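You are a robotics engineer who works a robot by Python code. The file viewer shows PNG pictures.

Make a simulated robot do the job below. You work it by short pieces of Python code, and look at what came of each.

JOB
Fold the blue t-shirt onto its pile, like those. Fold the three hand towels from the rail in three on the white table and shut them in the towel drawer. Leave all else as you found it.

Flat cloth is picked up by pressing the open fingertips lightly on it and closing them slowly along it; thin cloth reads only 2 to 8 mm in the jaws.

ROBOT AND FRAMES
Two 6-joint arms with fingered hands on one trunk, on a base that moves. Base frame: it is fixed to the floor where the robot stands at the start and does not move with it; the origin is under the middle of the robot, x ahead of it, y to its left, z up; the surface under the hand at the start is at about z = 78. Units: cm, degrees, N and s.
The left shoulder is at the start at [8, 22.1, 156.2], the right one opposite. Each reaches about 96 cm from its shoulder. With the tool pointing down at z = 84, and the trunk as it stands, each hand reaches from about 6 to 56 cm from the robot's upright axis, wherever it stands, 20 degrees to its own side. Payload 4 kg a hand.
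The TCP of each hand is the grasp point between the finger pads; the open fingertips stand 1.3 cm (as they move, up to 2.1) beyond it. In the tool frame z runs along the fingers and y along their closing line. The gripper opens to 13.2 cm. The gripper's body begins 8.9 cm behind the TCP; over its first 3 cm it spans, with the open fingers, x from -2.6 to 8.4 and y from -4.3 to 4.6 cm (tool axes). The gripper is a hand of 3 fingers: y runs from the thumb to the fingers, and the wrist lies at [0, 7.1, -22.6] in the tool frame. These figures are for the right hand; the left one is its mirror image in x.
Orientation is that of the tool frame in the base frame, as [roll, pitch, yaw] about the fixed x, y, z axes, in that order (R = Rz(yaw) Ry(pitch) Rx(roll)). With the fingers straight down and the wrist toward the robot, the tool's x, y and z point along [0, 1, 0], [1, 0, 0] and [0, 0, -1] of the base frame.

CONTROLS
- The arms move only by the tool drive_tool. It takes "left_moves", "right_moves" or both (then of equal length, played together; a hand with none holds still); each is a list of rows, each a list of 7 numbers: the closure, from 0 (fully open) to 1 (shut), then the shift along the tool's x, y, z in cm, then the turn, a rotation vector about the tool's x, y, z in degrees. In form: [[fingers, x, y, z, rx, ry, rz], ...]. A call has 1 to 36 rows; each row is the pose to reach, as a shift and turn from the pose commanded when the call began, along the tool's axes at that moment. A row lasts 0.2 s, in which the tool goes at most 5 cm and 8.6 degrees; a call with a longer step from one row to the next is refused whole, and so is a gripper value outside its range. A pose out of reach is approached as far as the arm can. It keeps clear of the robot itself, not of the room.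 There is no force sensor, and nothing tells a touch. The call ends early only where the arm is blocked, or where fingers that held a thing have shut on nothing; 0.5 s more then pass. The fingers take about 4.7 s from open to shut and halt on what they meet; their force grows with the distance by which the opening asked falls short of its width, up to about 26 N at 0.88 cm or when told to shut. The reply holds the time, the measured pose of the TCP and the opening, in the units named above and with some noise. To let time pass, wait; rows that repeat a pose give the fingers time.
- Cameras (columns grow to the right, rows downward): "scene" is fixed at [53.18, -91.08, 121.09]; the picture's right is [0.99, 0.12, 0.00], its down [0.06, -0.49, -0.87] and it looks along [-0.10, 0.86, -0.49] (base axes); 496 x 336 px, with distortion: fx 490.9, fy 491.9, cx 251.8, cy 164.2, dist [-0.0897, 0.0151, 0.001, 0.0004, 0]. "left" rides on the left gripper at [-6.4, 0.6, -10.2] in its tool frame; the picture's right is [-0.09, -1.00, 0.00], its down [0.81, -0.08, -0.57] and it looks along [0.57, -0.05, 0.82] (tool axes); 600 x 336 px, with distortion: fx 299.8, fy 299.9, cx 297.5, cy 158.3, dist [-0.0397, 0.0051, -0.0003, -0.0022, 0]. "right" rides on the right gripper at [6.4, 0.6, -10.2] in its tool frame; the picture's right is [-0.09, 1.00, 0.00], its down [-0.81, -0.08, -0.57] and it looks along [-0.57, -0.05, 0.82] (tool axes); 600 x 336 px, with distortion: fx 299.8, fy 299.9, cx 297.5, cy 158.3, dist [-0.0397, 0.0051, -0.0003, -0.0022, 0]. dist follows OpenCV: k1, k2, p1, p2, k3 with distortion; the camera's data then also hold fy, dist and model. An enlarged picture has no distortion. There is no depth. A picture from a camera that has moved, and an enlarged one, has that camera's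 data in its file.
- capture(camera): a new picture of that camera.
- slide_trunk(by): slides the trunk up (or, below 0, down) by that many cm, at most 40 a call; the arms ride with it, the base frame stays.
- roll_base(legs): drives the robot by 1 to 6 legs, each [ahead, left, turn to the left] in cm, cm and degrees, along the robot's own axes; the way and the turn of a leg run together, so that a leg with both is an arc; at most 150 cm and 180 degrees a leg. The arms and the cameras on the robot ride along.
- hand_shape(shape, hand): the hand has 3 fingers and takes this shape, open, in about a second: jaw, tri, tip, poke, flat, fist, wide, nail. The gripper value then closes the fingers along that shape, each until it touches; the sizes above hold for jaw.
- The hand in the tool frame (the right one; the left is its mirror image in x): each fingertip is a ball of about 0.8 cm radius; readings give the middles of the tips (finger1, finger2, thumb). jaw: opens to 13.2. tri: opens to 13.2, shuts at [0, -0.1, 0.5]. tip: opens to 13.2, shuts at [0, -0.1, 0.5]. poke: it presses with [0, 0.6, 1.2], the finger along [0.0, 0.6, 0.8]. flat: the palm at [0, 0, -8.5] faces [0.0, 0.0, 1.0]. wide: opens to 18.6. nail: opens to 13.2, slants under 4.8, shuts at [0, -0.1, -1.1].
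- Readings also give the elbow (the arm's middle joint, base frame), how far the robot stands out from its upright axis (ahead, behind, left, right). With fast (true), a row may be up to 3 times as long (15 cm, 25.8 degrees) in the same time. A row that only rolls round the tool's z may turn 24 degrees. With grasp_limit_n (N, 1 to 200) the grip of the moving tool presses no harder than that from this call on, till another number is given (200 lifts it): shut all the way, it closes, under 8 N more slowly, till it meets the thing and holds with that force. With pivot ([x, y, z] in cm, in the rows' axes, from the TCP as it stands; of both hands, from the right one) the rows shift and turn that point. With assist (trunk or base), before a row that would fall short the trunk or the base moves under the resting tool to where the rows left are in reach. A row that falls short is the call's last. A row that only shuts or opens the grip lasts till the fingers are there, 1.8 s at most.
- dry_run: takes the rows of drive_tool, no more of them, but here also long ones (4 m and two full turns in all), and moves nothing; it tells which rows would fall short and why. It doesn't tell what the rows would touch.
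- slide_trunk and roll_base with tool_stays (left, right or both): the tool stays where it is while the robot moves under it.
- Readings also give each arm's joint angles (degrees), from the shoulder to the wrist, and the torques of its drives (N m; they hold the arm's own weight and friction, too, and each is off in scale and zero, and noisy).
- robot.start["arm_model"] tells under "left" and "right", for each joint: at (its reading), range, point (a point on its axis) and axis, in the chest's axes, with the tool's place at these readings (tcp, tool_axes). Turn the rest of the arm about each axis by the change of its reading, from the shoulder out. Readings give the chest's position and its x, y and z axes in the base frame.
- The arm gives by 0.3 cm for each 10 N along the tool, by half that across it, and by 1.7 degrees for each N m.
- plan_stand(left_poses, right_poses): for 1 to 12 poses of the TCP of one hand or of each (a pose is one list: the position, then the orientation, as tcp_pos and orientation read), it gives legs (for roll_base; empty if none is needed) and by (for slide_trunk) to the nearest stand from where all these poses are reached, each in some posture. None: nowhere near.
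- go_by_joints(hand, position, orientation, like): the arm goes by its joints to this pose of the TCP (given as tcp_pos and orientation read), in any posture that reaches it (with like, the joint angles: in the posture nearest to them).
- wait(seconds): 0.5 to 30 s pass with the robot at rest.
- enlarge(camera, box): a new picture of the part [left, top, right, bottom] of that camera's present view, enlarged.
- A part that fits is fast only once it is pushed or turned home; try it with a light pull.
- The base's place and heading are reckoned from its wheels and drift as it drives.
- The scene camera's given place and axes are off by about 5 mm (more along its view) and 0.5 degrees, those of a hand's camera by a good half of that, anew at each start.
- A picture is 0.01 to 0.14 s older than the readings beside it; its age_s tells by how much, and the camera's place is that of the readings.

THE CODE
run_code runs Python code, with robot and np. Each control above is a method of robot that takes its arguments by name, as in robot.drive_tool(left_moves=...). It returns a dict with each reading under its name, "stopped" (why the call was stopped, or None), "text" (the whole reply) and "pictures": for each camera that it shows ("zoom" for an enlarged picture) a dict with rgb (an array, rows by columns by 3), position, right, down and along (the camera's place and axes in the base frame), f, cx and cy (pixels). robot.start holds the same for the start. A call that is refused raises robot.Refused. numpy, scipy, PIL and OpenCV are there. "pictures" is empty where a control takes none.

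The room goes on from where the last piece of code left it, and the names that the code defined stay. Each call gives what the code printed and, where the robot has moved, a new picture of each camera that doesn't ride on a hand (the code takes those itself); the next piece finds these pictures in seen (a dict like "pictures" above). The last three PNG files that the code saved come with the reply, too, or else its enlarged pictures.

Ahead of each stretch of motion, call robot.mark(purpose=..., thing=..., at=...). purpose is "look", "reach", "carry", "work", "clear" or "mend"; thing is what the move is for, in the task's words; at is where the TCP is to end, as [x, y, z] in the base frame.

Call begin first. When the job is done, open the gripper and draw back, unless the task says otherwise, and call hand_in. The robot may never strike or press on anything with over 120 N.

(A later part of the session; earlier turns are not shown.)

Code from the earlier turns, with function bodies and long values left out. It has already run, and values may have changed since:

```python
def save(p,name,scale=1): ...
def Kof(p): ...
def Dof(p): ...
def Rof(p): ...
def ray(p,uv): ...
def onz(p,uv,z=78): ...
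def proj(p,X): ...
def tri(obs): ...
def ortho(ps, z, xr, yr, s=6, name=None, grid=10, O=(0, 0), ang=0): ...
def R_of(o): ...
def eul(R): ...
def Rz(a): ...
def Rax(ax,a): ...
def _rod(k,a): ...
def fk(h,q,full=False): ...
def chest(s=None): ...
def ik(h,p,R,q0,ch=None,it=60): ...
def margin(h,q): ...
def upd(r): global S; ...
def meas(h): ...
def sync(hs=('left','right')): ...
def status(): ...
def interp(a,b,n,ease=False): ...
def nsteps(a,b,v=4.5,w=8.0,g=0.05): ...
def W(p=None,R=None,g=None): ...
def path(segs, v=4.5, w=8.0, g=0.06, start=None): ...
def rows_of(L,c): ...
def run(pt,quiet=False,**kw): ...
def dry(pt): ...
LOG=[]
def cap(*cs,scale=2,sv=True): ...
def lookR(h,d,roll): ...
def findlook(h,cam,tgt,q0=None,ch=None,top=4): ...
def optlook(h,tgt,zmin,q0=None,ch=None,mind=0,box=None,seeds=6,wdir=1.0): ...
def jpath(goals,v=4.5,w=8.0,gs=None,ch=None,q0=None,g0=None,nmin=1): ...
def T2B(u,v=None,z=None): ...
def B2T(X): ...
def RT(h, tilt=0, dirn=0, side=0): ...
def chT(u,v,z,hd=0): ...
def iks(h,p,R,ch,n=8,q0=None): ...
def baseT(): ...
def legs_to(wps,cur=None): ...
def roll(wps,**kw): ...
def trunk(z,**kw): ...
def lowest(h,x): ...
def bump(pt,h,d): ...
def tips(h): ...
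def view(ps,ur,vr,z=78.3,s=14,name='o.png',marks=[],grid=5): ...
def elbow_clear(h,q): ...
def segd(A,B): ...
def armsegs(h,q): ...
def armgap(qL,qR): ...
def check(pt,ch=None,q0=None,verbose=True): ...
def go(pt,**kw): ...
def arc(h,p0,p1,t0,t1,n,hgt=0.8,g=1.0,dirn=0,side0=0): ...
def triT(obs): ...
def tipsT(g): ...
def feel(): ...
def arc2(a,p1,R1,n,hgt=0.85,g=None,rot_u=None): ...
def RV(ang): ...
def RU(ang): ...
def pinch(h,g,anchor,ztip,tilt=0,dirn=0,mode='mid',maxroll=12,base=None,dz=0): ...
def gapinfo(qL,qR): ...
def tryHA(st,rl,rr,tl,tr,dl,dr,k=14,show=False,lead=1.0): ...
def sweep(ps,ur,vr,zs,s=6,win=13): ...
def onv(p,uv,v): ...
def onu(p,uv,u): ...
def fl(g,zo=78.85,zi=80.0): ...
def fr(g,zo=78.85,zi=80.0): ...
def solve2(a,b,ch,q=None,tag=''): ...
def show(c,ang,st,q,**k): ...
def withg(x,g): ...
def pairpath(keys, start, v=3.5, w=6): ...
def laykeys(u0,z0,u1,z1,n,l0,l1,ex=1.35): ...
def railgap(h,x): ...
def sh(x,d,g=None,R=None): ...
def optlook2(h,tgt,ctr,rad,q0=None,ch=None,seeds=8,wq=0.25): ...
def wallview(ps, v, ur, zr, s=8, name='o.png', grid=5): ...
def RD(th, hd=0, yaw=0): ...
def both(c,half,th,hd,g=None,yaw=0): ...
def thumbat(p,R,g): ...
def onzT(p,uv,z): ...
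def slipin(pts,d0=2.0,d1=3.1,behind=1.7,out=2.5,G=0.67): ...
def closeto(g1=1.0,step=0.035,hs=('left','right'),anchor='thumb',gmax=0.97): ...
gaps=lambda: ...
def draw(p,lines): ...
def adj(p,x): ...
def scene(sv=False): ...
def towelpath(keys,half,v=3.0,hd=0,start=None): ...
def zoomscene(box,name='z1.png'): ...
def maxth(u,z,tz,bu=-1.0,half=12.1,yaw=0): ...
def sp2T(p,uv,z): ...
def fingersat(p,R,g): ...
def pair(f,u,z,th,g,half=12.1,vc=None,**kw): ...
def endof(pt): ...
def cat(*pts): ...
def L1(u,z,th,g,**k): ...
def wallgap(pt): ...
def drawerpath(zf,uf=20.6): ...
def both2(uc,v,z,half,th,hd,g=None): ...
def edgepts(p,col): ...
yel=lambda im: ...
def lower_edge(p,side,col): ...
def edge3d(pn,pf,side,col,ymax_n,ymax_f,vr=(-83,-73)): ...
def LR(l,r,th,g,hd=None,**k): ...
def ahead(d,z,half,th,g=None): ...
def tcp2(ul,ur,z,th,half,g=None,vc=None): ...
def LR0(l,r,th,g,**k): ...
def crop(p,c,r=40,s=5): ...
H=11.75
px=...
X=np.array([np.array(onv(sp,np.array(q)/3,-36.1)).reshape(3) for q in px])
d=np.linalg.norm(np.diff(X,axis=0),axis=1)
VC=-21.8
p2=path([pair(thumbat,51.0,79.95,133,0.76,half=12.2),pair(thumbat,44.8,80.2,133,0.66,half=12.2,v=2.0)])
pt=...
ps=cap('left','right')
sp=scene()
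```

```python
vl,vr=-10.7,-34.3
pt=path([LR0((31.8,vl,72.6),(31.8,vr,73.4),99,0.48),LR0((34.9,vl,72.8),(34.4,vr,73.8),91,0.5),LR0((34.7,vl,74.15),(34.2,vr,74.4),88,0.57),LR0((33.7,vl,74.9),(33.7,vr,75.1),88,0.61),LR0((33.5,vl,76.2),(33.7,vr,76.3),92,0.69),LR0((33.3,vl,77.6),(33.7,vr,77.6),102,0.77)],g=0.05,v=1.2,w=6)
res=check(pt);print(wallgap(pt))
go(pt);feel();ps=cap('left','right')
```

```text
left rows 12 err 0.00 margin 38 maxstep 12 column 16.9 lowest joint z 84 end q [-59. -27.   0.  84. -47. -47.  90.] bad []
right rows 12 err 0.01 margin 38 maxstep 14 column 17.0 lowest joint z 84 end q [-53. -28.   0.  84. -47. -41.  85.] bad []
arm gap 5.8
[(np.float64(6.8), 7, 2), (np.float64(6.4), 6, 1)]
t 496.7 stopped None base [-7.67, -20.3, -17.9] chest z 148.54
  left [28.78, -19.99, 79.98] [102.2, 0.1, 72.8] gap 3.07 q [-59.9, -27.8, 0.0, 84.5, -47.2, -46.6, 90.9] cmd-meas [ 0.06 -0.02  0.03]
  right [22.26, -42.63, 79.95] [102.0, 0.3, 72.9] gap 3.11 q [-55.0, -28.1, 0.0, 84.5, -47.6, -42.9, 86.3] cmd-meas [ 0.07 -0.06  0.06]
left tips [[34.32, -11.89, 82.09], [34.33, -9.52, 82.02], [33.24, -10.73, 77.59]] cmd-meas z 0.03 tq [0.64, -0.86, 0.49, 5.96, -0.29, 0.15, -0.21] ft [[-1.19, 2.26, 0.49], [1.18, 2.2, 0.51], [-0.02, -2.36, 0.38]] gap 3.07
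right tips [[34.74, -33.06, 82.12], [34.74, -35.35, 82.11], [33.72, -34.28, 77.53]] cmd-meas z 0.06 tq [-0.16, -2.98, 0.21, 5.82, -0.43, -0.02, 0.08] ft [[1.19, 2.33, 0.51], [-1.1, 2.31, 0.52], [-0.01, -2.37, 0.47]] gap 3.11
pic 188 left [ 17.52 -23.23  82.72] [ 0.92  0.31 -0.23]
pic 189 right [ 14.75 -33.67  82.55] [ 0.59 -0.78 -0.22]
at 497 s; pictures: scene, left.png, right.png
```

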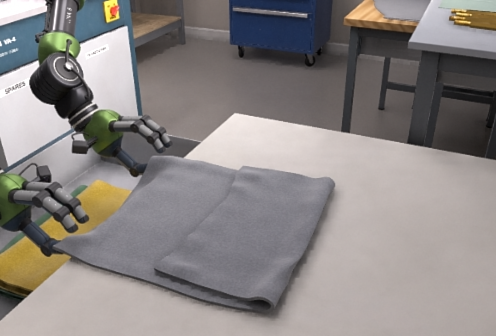

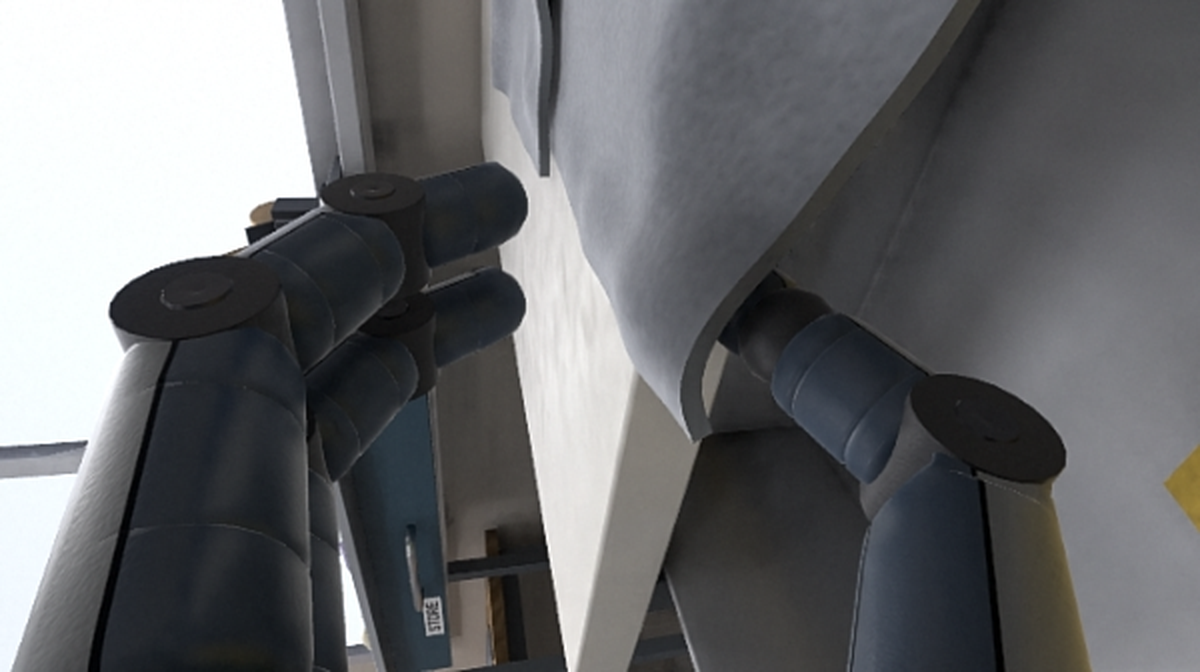

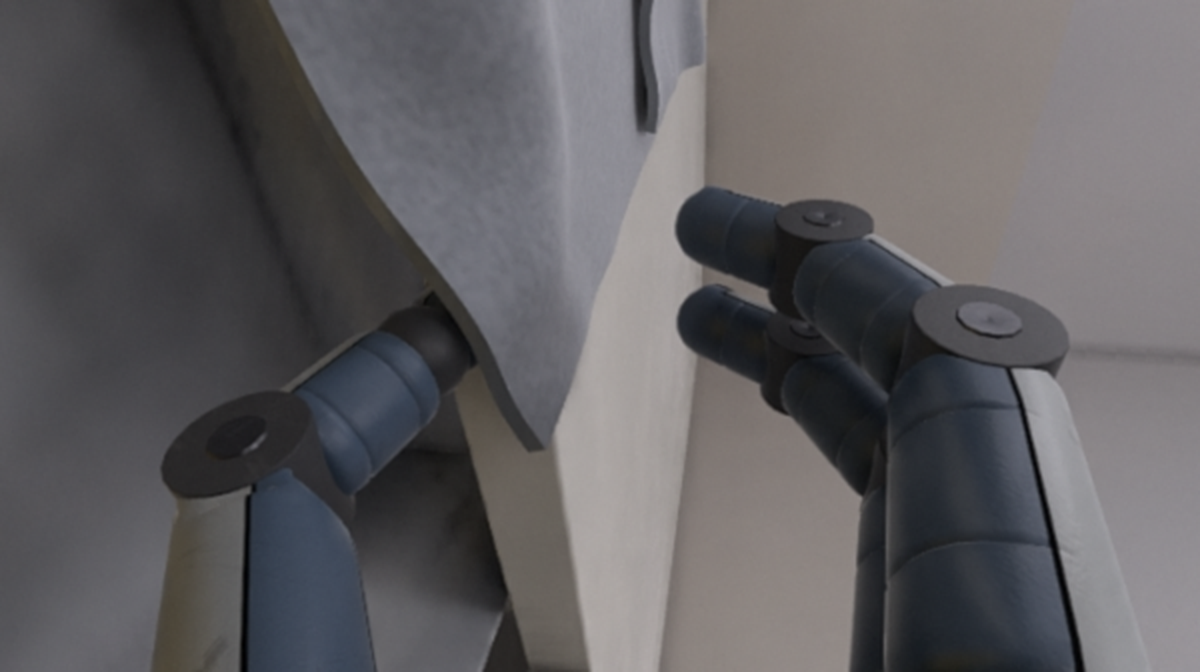

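```python
pt=path([LR0((33.5,vl,78.3),(33.8,vr,78.4),110,0.9),LR0((33.5,vl,78.5),(33.8,vr,78.6),114,1.0,n=3),LR0((33.5,vl,78.5),(33.8,vr,78.6),114,1.0,n=2)],g=0.035)
go(pt);feel();ps=cap('left','right');sp=scene();view([sp],(25,75),(-45,5),78.8,16,'o.png')
```

```text
t 499.4 stopped None base [-7.67, -20.3, -17.9] chest z 148.54
  left [28.9, -20.01, 79.45] [113.8, 0.0, 72.8] gap 0.0 q [-49.7, -28.8, 0.0, 92.0, -26.7, -49.0, 65.5] cmd-meas [ 0.02 -0.02 -0.01]
  right [22.26, -42.63, 79.45] [114.0, -0.1, 73.1] gap 0.0 q [-45.1, -29.2, 0.0, 92.3, -24.9, -46.5, 59.0] cmd-meas [ 0.05 -0.06  0.09]
left tips [[34.29, -11.84, 79.62], [34.2, -9.51, 79.62], [33.58, -10.71, 78.47]] cmd-meas z -0.01 tq [-0.04, -0.74, 1.29, 5.99, -0.29, 0.28, -0.23] ft [[-1.15, 0.48, 0.67], [1.18, 0.44, 0.58], [-0.02, -0.86, 0.48]] gap 0.0
right tips [[34.58, -33.08, 79.7], [34.58, -35.45, 79.68], [33.86, -34.25, 78.57]] cmd-meas z 0.09 tq [-1.03, -2.16, 0.07, 6.35, -0.52, 0.36, 0.15] ft [[1.18, 0.57, 0.66], [-1.19, 0.55, 0.66], [0.01, -0.76, 0.46]] gap 0.0
pic 190 left [ 18.35 -23.51  84.1 ] [ 0.86  0.33 -0.38]
pic 191 right [ 15.49 -33.92  84.09] [ 0.53 -0.76 -0.38]
at 500 s; pictures: scene, left.png, right.png, o.png
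```

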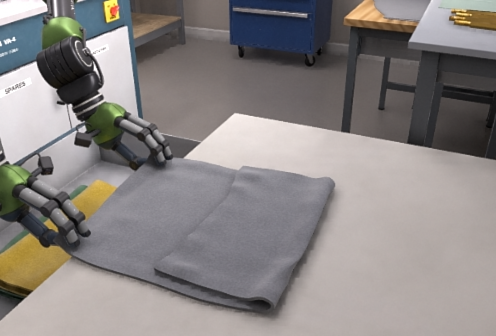

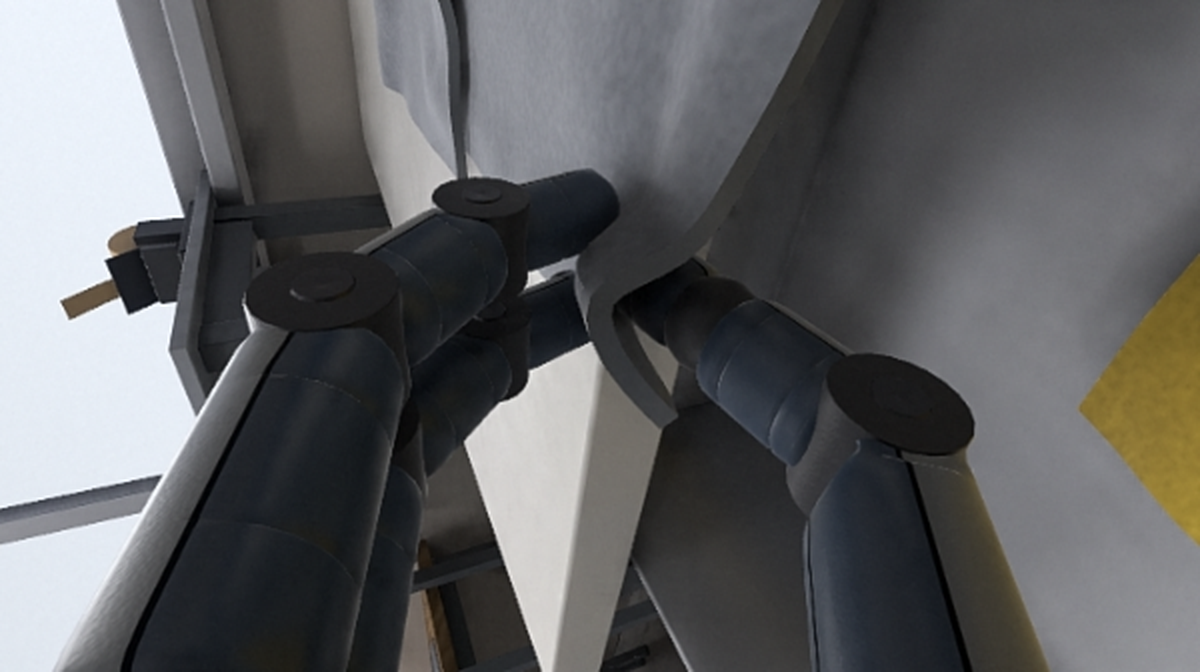

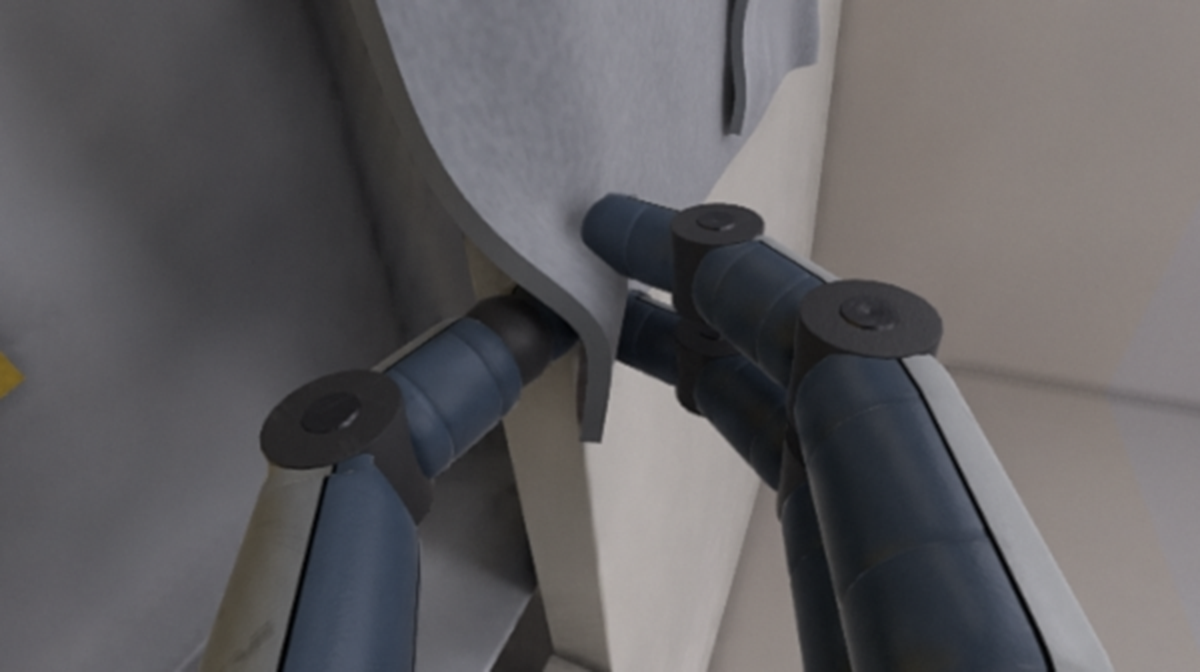

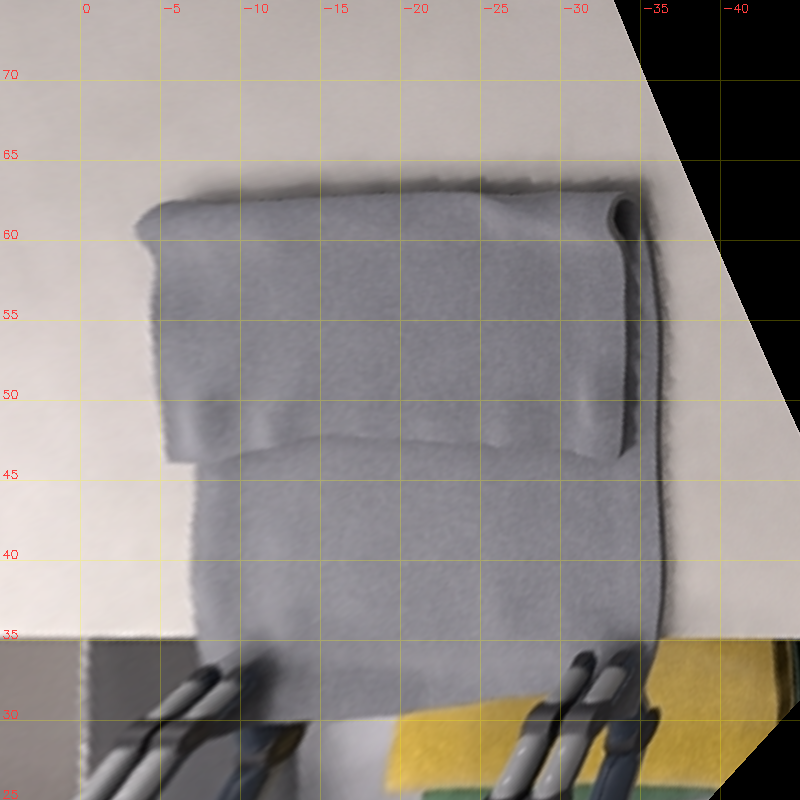

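```python
VC=-21.9;H2=12.4
keys=[(35,35.3,83,126,12.2,-22.3),(39.3,39.6,86.8,137,H2,-22.1),(45.5,45.9,88.4,147,H2,VC),(52,52.4,86.8,157,H2,VC),(56,56.4,84,165,H2,VC),(57.2,57.7,81.9,170,H2,VC)]
pt=path([tcp2(k[0],k[1],k[2],k[3],k[4],vc=k[5]) for k in keys],v=2.0,w=6)
res=check(pt)
robot.mark(purpose='work',thing='grey hand towel',at=T2B(57.5,VC,81.9).tolist())
go(pt);feel()
ps=cap('left','right');z=zoomscene([120,130,370,336])
```

```text
left rows 18 err 0.02 margin 5 maxstep 16 column 14.6 lowest joint z 99 end q [ -10.   32.    0.   41.    5. -103.   10.] bad []
right rows 18 err 0.02 margin 6 maxstep 16 column 14.3 lowest joint z 99 end q [ -11.   35.    0.   35.    5. -100.    9.] bad []
arm gap 6.2
t 504.0 stopped None base [-7.67, -20.3, -17.9] chest z 148.54
  left [51.95, -25.89, 81.96] [170.2, 0.4, 72.7] gap 0.0 q [-9.5, 30.0, 0.0, 45.2, 5.5, -104.7, 9.9] cmd-meas [-0.03  0.08 -0.06]
  right [45.25, -49.55, 81.89] [169.9, -0.2, 73.2] gap 0.0 q [-10.9, 32.9, 0.0, 40.2, 5.2, -102.4, 9.7] cmd-meas [-0.1  -0.12  0.01]
left tips [[57.83, -10.73, 81.39], [57.79, -8.4, 81.46], [56.57, -9.52, 81.25]] cmd-meas z -0.06 tq [2.37, 19.12, 0.48, 5.39, -0.77, -0.33, 0.04] ft [[-1.15, 0.48, 0.67], [1.18, 0.44, 0.58], [0.05, -0.79, 0.58]] gap 0.0
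right tips [[58.28, -32.96, 81.33], [58.24, -35.39, 81.41], [57.22, -34.2, 81.4]] cmd-meas z 0.01 tq [1.45, 16.59, 0.11, 5.61, -0.93, -0.45, 0.46] ft [[1.19, 0.42, 0.65], [-1.24, 0.39, 0.55], [-0.04, -0.62, 0.39]] gap 0.0
pic 192 left [ 48.94 -31.64  92.13] [ 0.25  0.52 -0.82]
pic 193 right [ 45.9  -43.14  92.  ] [-0.08 -0.57 -0.82]
at 504 s; pictures: scene, left.png, right.png, z1.png
```

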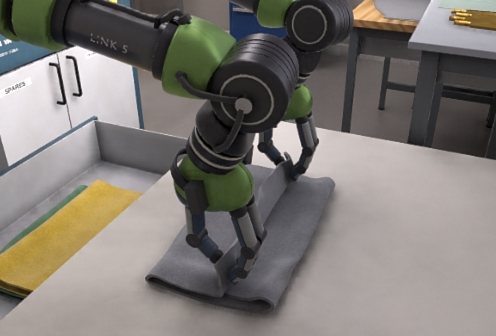

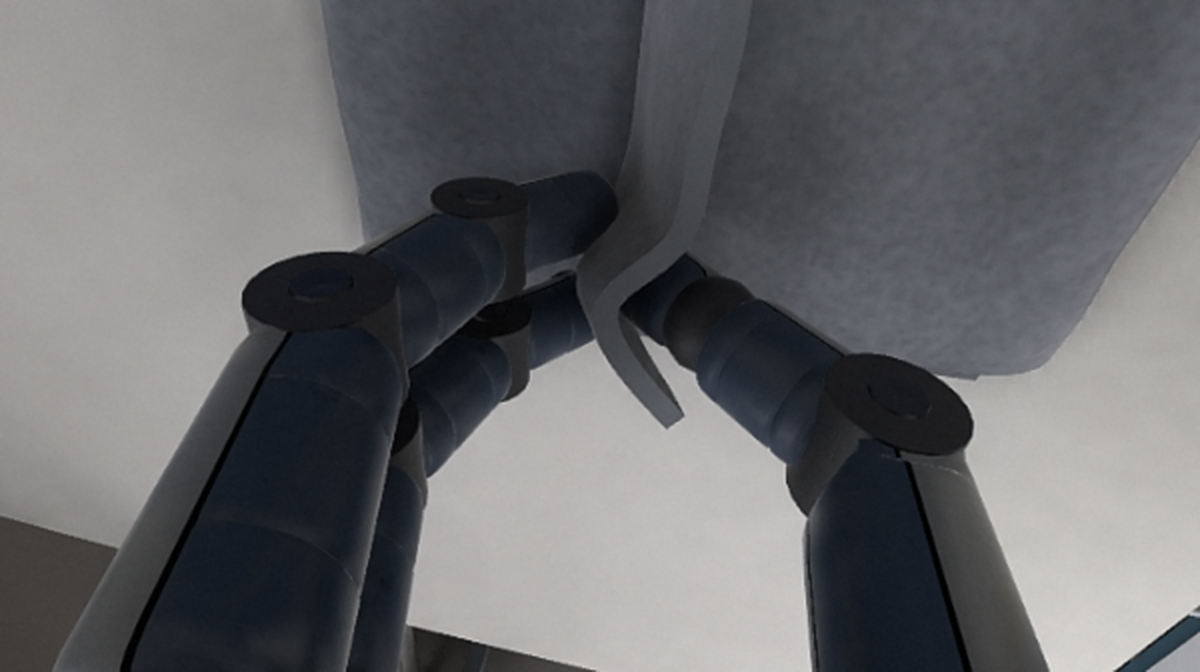

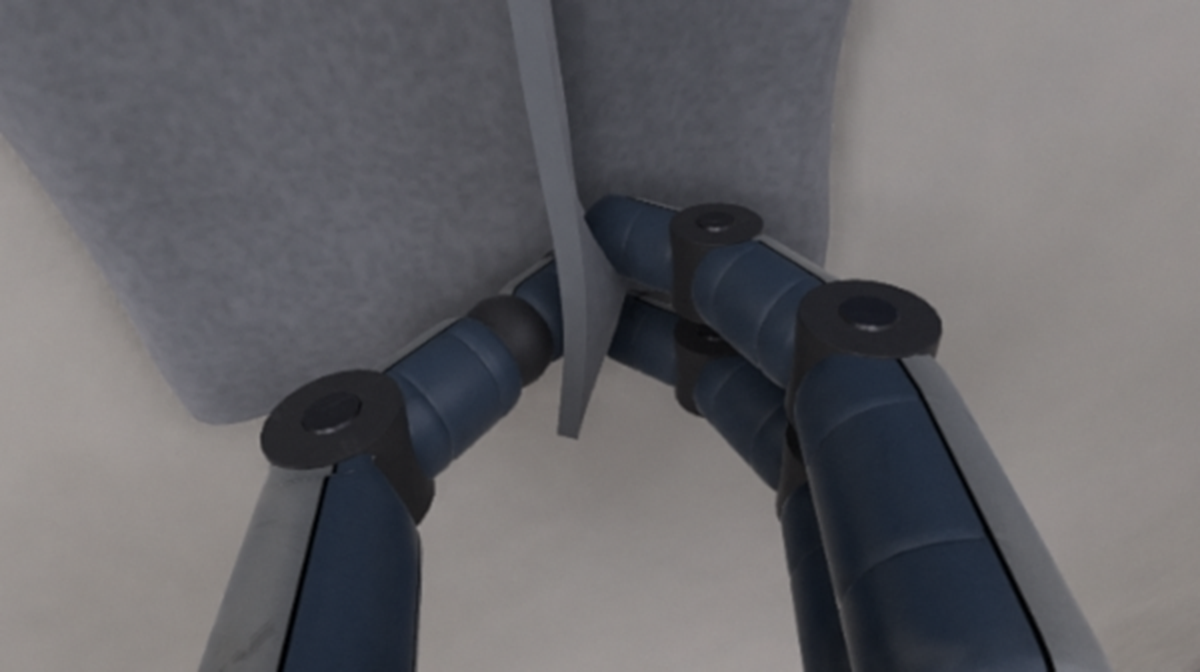

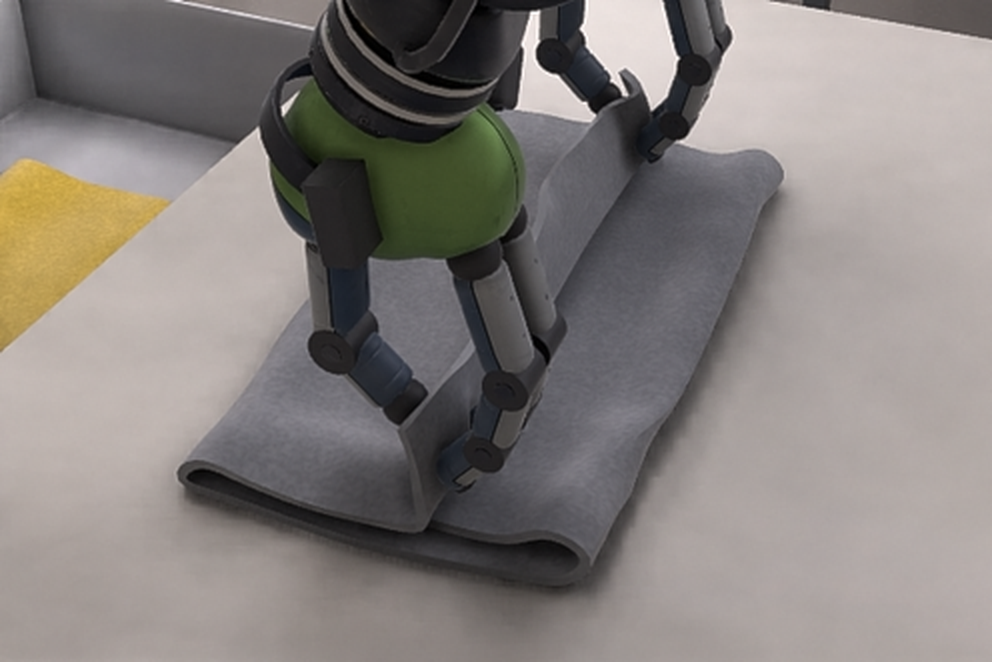

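```python
robot.mark(purpose='clear',thing='grey hand towel',at=T2B(62.5,VC,84).tolist())
pt=path([pair(thumbat,(56.6,57.1),81.5,168,0.8,half=12.3),pair(thumbat,(57.4,57.8),81.6,163,0.62,half=12.1),pair(thumbat,(59.2,59.4),81.9,158,0.52,half=11.9,n=3)],g=0.05,v=1.2)
check(pt)
go(pt);feel()
ps=cap('left','right');z=zoomscene([120,130,370,336])
pl,pr=LOG[192][1],LOG[193][1]
print('nose L',sp2T(pl,(1047,362),79.0),sp2T(pl,(1195,145),79.0),'R',sp2T(pr,(200,418),79.0),sp2T(pr,(3,140),79.0))
```

```text
left rows 11 err 0.01 margin 12 maxstep 2 column 17.3 lowest joint z 105 end q [-10.  31.   0.  47.   3. -95.  11.] bad []
right rows 11 err 0.01 margin 14 maxstep 3 column 17.1 lowest joint z 105 end q [-11.  33.   0.  43.   3. -94.  10.] bad []
arm gap 6.0
t 507.5 stopped None base [-7.67, -20.3, -17.9] chest z 148.54
  left [57.16, -27.93, 83.73] [158.0, 0.1, 72.7] gap 6.26 q [-9.9, 30.0, 0.0, 48.6, 3.3, -96.1, 10.2] cmd-meas [-0.02  0.    0.03]
  right [50.27, -50.69, 83.69] [158.1, -0.1, 72.9] gap 6.31 q [-11.3, 31.7, 0.0, 45.6, 3.3, -94.9, 10.3] cmd-meas [ 0.1  -0.05  0.07]
left tips [[66.69, -11.2, 84.7], [66.69, -8.86, 84.68], [59.26, -9.94, 81.9]] cmd-meas z 0.03 tq [0.75, 19.18, 1.17, 7.24, 0.13, -0.04, -0.2] ft [[-1.18, 3.95, 0.55], [1.16, 3.93, 0.56], [0.04, -3.99, 0.36]] gap 6.26
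right tips [[66.6, -32.62, 84.7], [66.68, -35.07, 84.63], [59.2, -33.72, 81.8]] cmd-meas z 0.07 tq [-1.04, 16.6, 0.06, 6.83, 0.07, -0.27, 0.07] ft [[1.17, 3.81, 0.45], [-1.28, 3.87, 0.54], [0.05, -4.13, 0.38]] gap 6.31
pic 194 left [ 52.15 -33.1   93.38] [ 0.41  0.47 -0.78]
pic 195 right [ 49.04 -43.66  93.3 ] [ 0.08 -0.62 -0.78]
nose L [[46.1 -7.8 79. ]] [[ 46.  -13.4  79. ]] R [[ 47.3 -37.9  79. ]] [[ 46.9 -30.4  79. ]]
at 507 s; pictures: scene, left.png, right.png, z1.png
```

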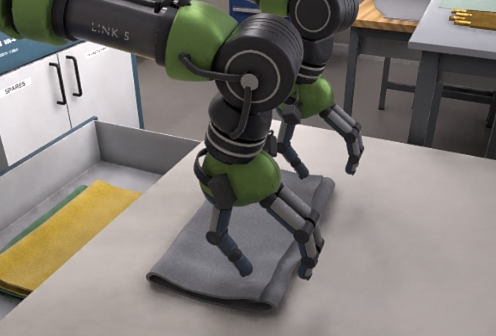

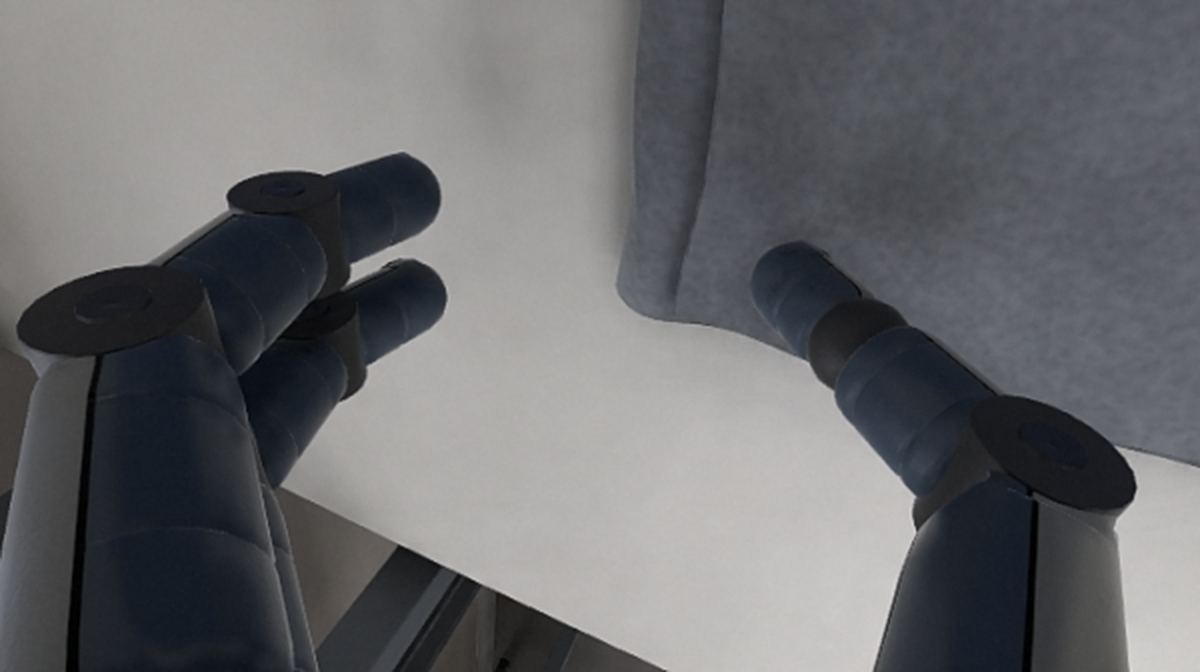

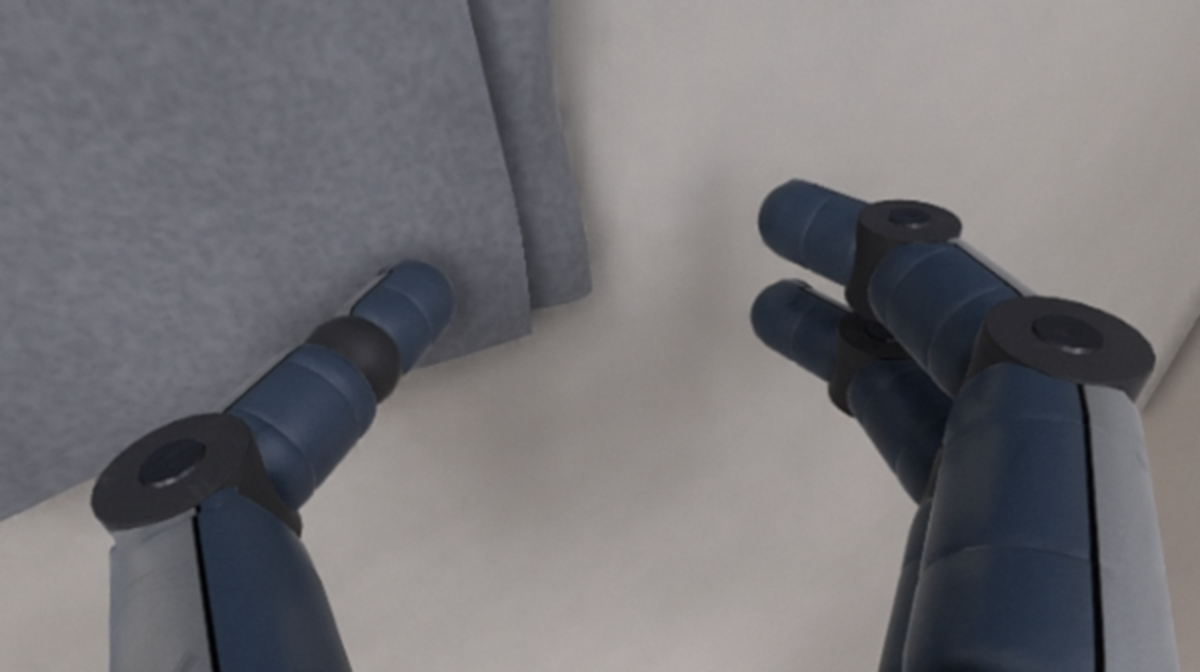

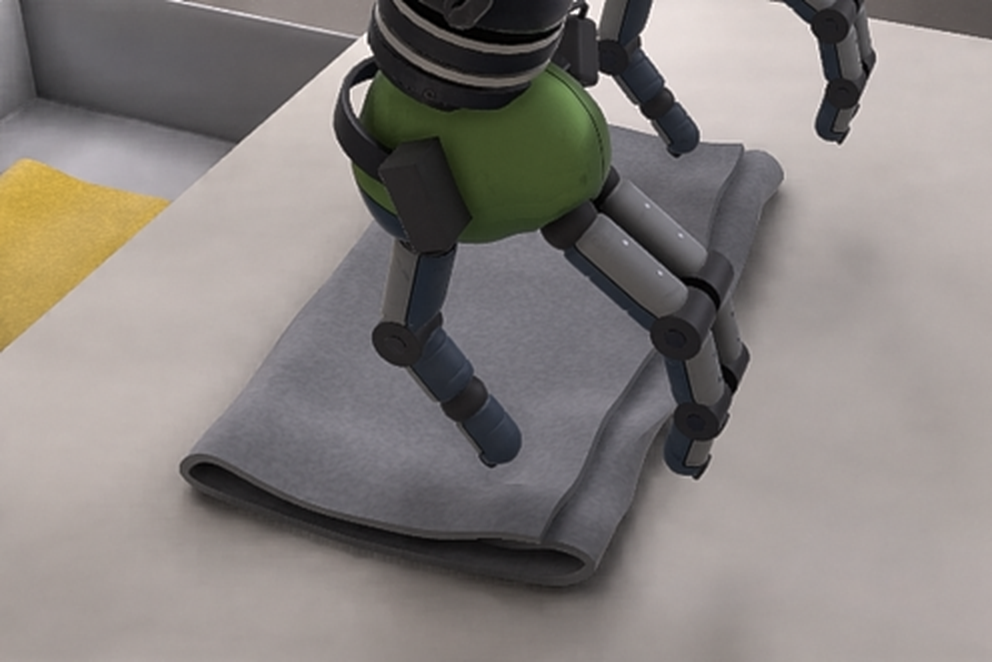

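```python
VC=-22.1;H=11.6
pt1=path([pair(thumbat,(56,56.5),83.2,163,0.58,half=H,v=2.5),pair(fingersat,(51.3,52.1),83.2,167,0.65,half=H,v=3.5),pair(fingersat,(50.8,51.6),79.72,171,0.66,half=H,v=1.2)])
VC=-21.7
pt2=path([pair(fingersat,(39.5,39.7),79.72,171,0.67,half=H,v=1.6),pair(fingersat,37.2,79.72,152,0.62,half=H,v=1.0),pair(fingersat,35.5,79.72,128,0.66,half=H,v=1.0)],start=endof(pt1))
check(cat(pt1,pt2))
robot.mark(purpose='reach',thing='folded grey towel',at=T2B(48.2,VC,79.8).tolist())
if go(pt1,quiet=True):
    feel()
    robot.mark(purpose='carry',thing='folded grey towel',at=T2B(33.5,VC,78).tolist())
    go(pt2);feel()
    z=zoomscene([30,130,280,336]);ps=cap('left','right')
```

```text
left rows 23 err 0.02 margin 2 maxstep 11 column 14.9 lowest joint z 97 end q [-38. -27.   0.  95.  -9. -59.  43.] bad []
right rows 23 err 0.02 margin 2 maxstep 11 column 14.8 lowest joint z 97 end q [-38. -26.   0.  95.  -8. -59.  41.] bad []
arm gap 5.4
left tips [[50.63, -11.66, 79.97], [50.91, -9.3, 79.97], [44.58, -10.42, 79.18]] cmd-meas z -0.27 tq [-0.27, 11.0, 0.47, 3.61, 0.16, -0.29, -0.34] ft [[-1.18, 2.98, 0.51], [1.18, 3.25, 0.55], [0.04, -3.12, 0.33]] gap 4.48
right tips [[51.62, -32.48, 79.84], [51.71, -34.84, 79.87], [45.41, -33.64, 79.06]] cmd-meas z -0.23 tq [-0.18, 9.47, 0.05, 3.77, 0.08, -0.44, 0.04] ft [[1.19, 3.19, 0.63], [-1.17, 3.28, 0.63], [0.03, -3.06, 0.42]] gap 4.51
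t 513.4 stopped None base [-7.67, -20.3, -17.9] chest z 148.54
  left [28.75, -19.32, 77.67] [128.0, 0.0, 72.9] gap 4.54 q [-37.5, -27.2, 0.0, 95.2, -8.7, -58.8, 42.1] cmd-meas [ 0.06 -0.05 -0.07]
  right [21.94, -41.48, 77.66] [128.1, 0.0, 72.7] gap 4.54 q [-39.2, -26.2, 0.0, 94.7, -8.7, -59.4, 42.5] cmd-meas [ 0.08 -0.07 -0.06]
left tips [[35.38, -11.25, 79.7], [35.42, -8.92, 79.79], [31.56, -10.02, 75.02]] cmd-meas z -0.07 tq [-0.54, -0.29, 1.67, 5.88, 0.0, 0.32, -0.36] ft [[-1.18, 2.98, 0.51], [1.15, 3.07, 0.49], [0.05, -3.06, 0.38]] gap 4.54
right tips [[35.41, -32.03, 79.9], [35.46, -34.51, 79.92], [31.56, -33.2, 75.01]] cmd-meas z -0.06 tq [-1.11, -2.63, -0.1, 5.31, 0.06, 0.01, 0.01] ft [[1.23, 3.18, 0.42], [-1.24, 3.23, 0.46], [0.04, -3.04, 0.41]] gap 4.54
pic 196 left [ 19.55 -23.22  84.38] [ 0.75  0.37 -0.55]
pic 197 right [ 16.55 -33.14  84.35] [ 0.41 -0.73 -0.55]
at 513 s; pictures: scene, z1.png, left.png, right.png
```

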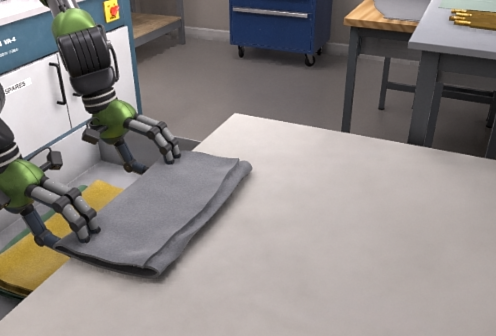

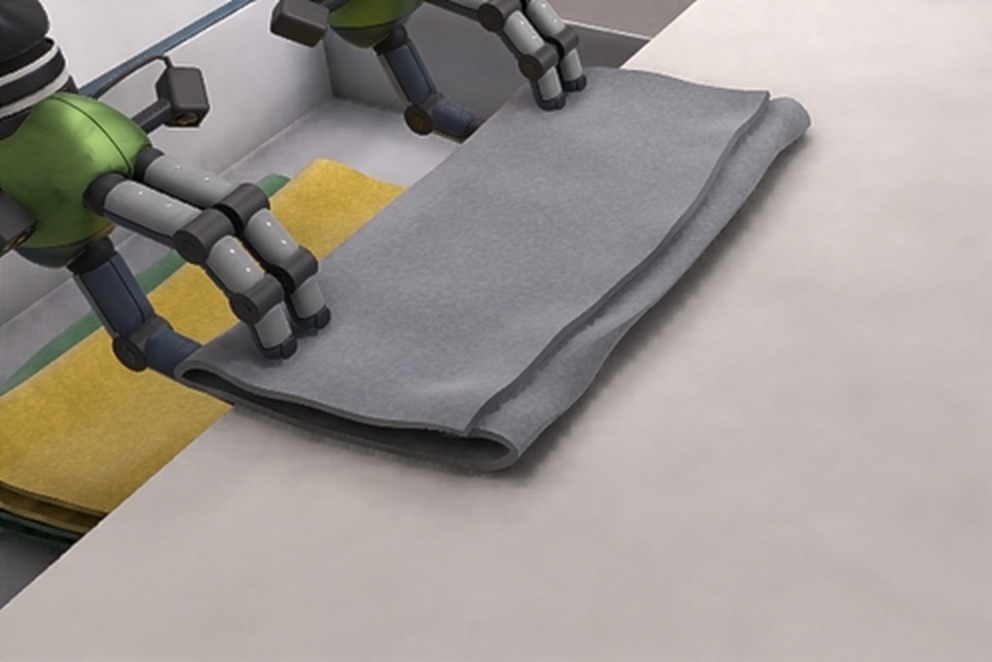

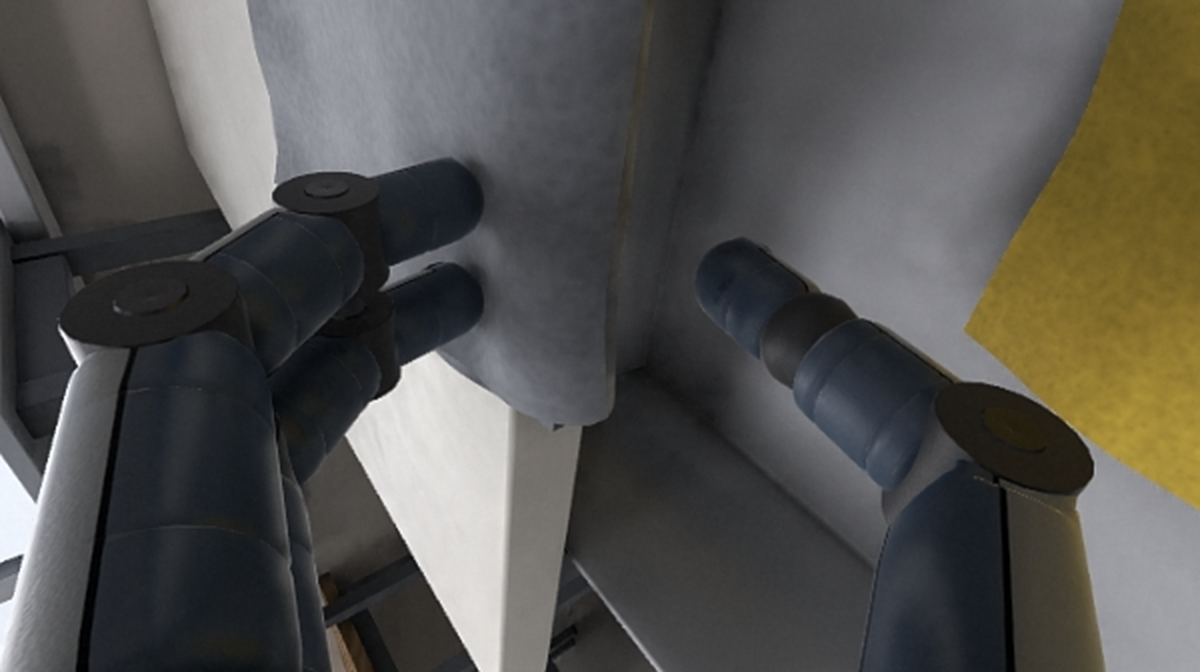

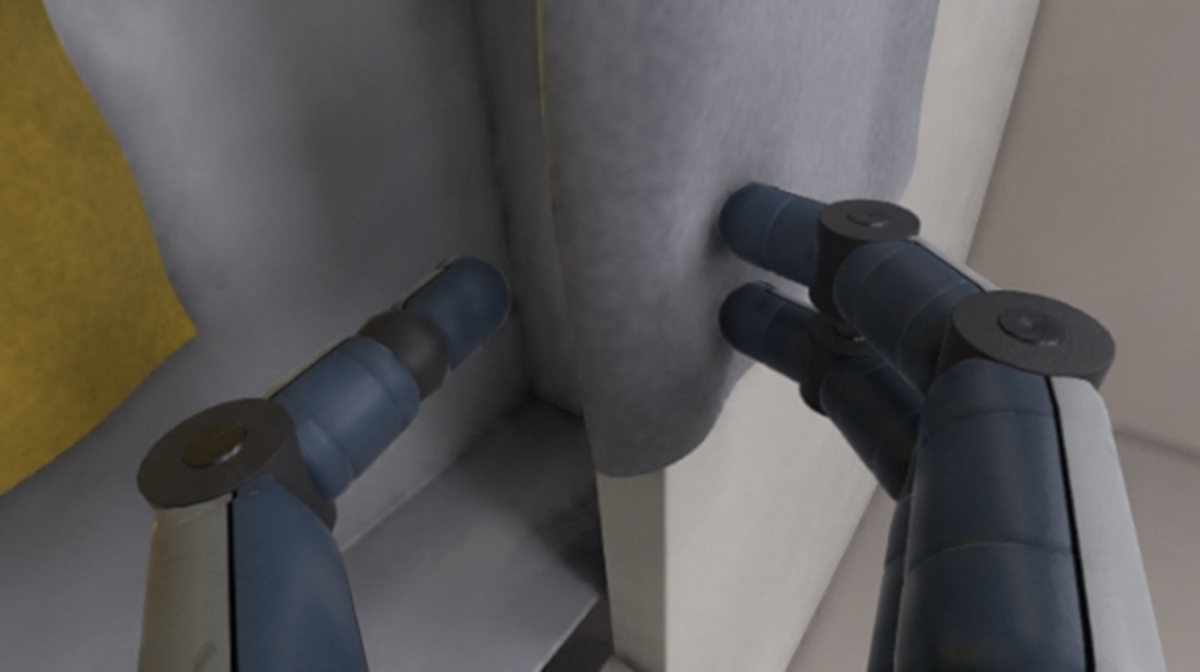

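```python
pS=ps
robot.mark(purpose='reach',thing='folded grey towel',at=T2B(33.9,VC,79).tolist())
pt=path([pair(fingersat,35.4,79.75,116,0.8,half=H),pair(fingersat,35.0,79.8,116,0.9,half=H),pair(fingersat,34.5,79.75,116,1.0,half=H,n=4)],g=0.035)
go(pt);feel()
z=zoomscene([30,130,280,336]);ps=cap('left','right')
print('yellow far corners',triT([(pS[0],(965/2,328/2)),(LOG[190][1],(1080/2,410/2)),(LOG[186][1],(1007/2,376/2))]),triT([(pS[1],(196/2,331/2)),(LOG[187][1],(137/2,386/2)),(LOG[191][1],(22/2,379/2))]))
sp=scene()
print('yellow top at near-left',np.array(onv(sp,(97,181),-7.3)).round(1))
```

```text
t 516.8 stopped None base [-7.67, -20.3, -17.9] chest z 148.54
  left [29.24, -19.45, 79.19] [115.8, 0.2, 72.9] gap 1.1 q [-45.5, -29.1, 0.0, 92.8, -23.0, -48.7, 59.2] cmd-meas [ 0.02 -0.06  0.03]
  right [22.35, -41.58, 79.27] [116.0, -0.1, 72.8] gap 1.3 q [-47.3, -28.2, 0.0, 92.6, -22.8, -49.7, 59.4] cmd-meas [ 0.13 -0.11 -0.05]
left tips [[34.48, -11.3, 79.99], [34.52, -8.81, 80.04], [33.39, -10.04, 78.42]] cmd-meas z 0.03 tq [1.56, -0.94, 0.5, 5.62, -0.18, 0.26, -0.21] ft [[-1.25, 1.08, 0.4], [1.24, 1.15, 0.41], [0.01, -0.81, 0.1]] gap 1.1
right tips [[34.42, -31.99, 80.2], [34.46, -34.39, 80.23], [33.2, -33.23, 78.66]] cmd-meas z -0.05 tq [-0.54, -2.83, -0.35, 4.79, -0.03, -0.09, 0.09] ft [[1.24, 1.22, 0.39], [-1.16, 1.28, 0.42], [0.0, -0.69, -0.03]] gap 1.3
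pic 198 left [ 18.86 -22.97  84.17] [ 0.85  0.34 -0.41]
pic 199 right [ 15.76 -32.89  84.22] [ 0.51 -0.76 -0.41]
yellow far corners (array([29.24, -7.25, 66.39]), array([0.05, 0.07, 0.02])) (array([ 28.71, -36.29,  65.49]), array([0.04, 0.03, 0.02]))
yellow top at near-left [[14.1 -7.3 68.9]]
at 517 s; pictures: scene, z1.png, left.png, right.png
```

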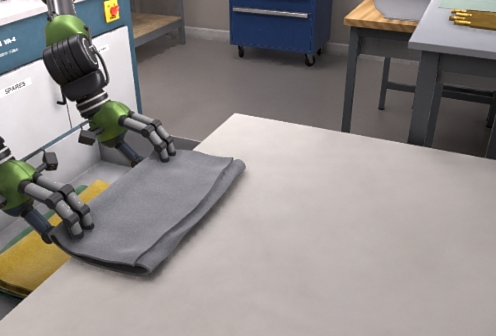

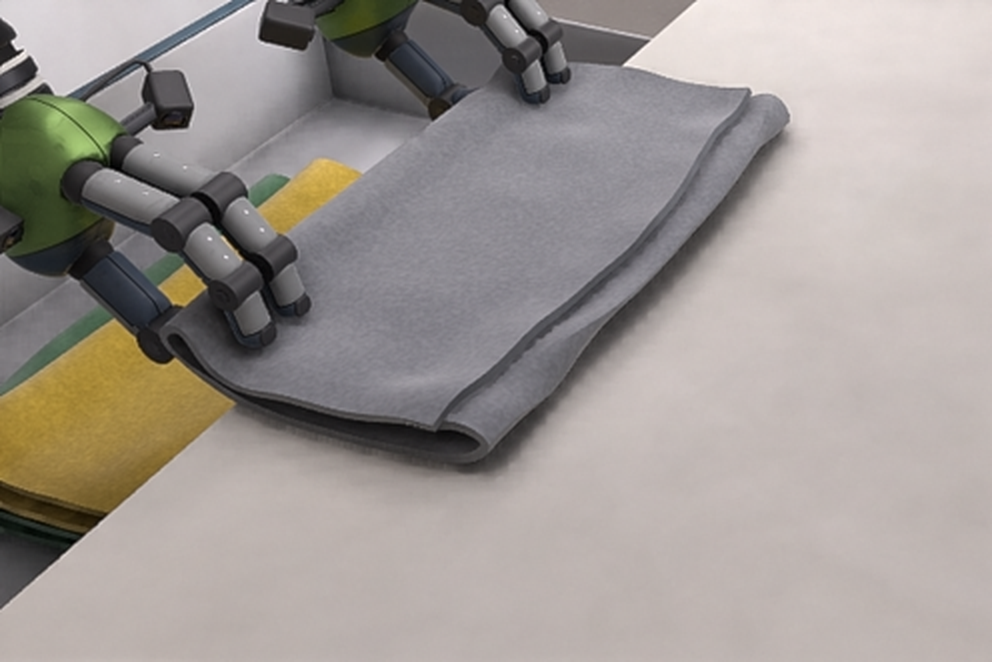

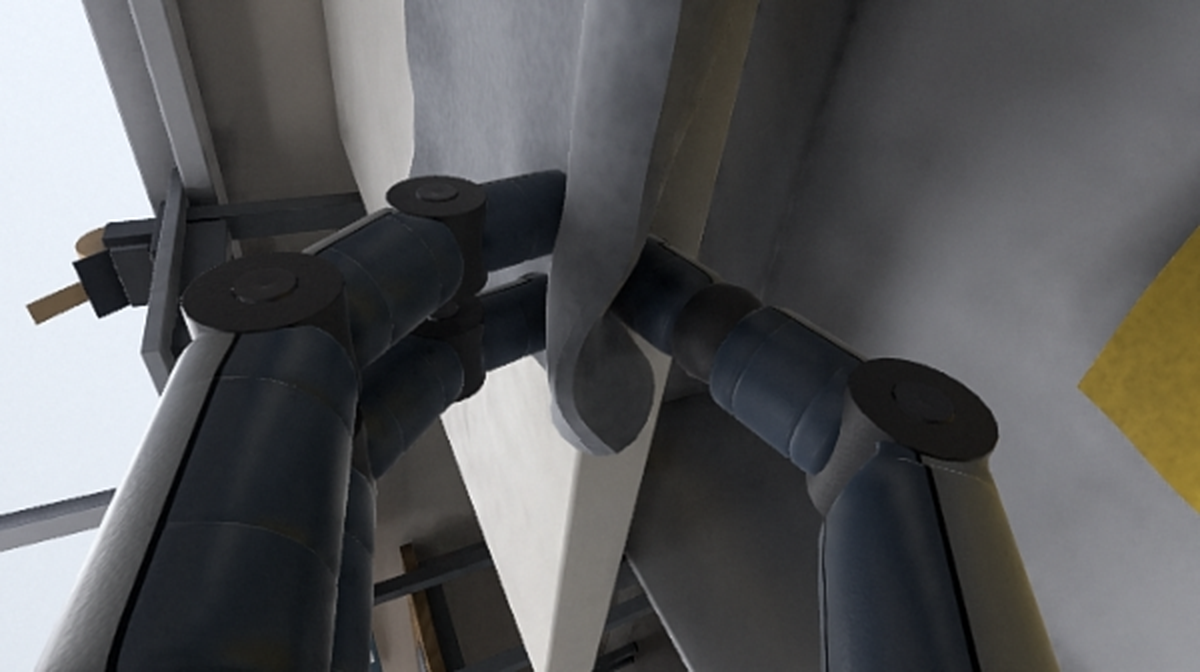

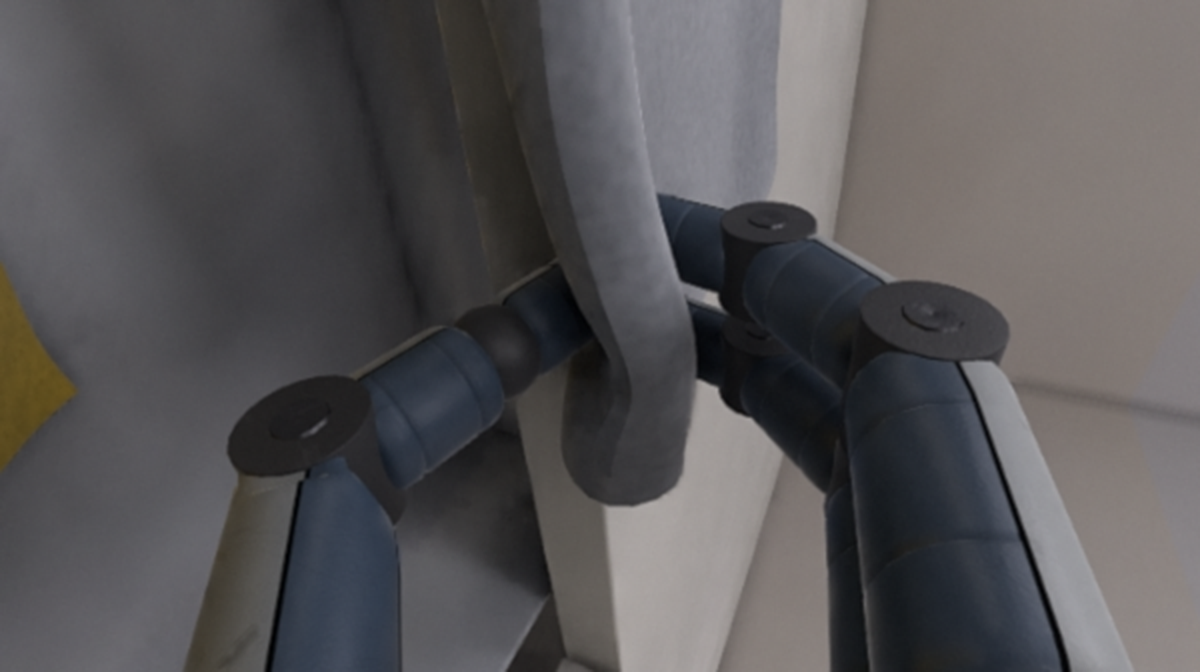

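```python
VC=-21.6
keys=[(32,83,124),(29.5,88,134),(28.5,90,139),(26.3,86,143),(25.3,82.8,144)]
pt=path([both((k[0],VC,k[1]),H,k[2],0) for k in keys],v=1.6,w=5)
res=check(pt);print(wallgap(pt))
robot.mark(purpose='carry',thing='folded grey towel',at=T2B(15,VC,70.8).tolist())
go(pt);feel()
ps=cap('left','right',sv=False);z=zoomscene([0,100,200,320])
```

```text
left rows 15 err 0.02 margin 23 maxstep 5 column 16.7 lowest joint z 98 end q [-42. -34.   0. 113.   3. -83.  42.] bad []
right rows 15 err 0.02 margin 23 maxstep 6 column 16.4 lowest joint z 98 end q [-42. -33.   0. 112.   3. -83.  41.] bad []
arm gap 5.4
[(np.float64(16.9), 14, 2), (np.float64(16.8), 14, 2)]
t 521.3 stopped None base [-7.67, -20.3, -17.9] chest z 148.54
  left [21.22, -16.92, 82.77] [144.1, -0.1, 73.0] gap 1.06 q [-42.1, -34.1, 0.0, 113.2, 2.7, -82.2, 42.4] cmd-meas [ 0.05 -0.04  0.03]
  right [14.44, -39.05, 82.7] [143.9, 0.2, 72.9] gap 1.26 q [-44.2, -32.7, 0.0, 112.5, 2.5, -82.8, 43.1] cmd-meas [ 0.05 -0.1   0.1 ]
left tips [[26.35, -11.23, 83.08], [26.42, -8.77, 83.08], [24.67, -9.97, 82.05]] cmd-meas z 0.03 tq [0.38, -1.75, 0.5, 6.83, -0.11, 0.07, -0.16] ft [[-1.25, 1.08, 0.4], [1.21, 1.14, 0.44], [0.01, -0.88, 0.25]] gap 1.06
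right tips [[26.44, -31.88, 83.1], [26.51, -34.28, 83.12], [24.65, -33.12, 82.32]] cmd-meas z 0.10 tq [0.12, -3.05, -0.02, 6.71, -0.17, 0.05, 0.09] ft [[1.24, 1.22, 0.39], [-1.16, 1.28, 0.42], [0.0, -0.69, -0.03]] gap 1.26
pic 200 left [ 14.1  -21.49  91.33] [ 0.59  0.42 -0.69]
pic 201 right [ 11.07 -31.33  91.18] [ 0.25 -0.68 -0.69]
at 522 s; pictures: scene, z1.png
```

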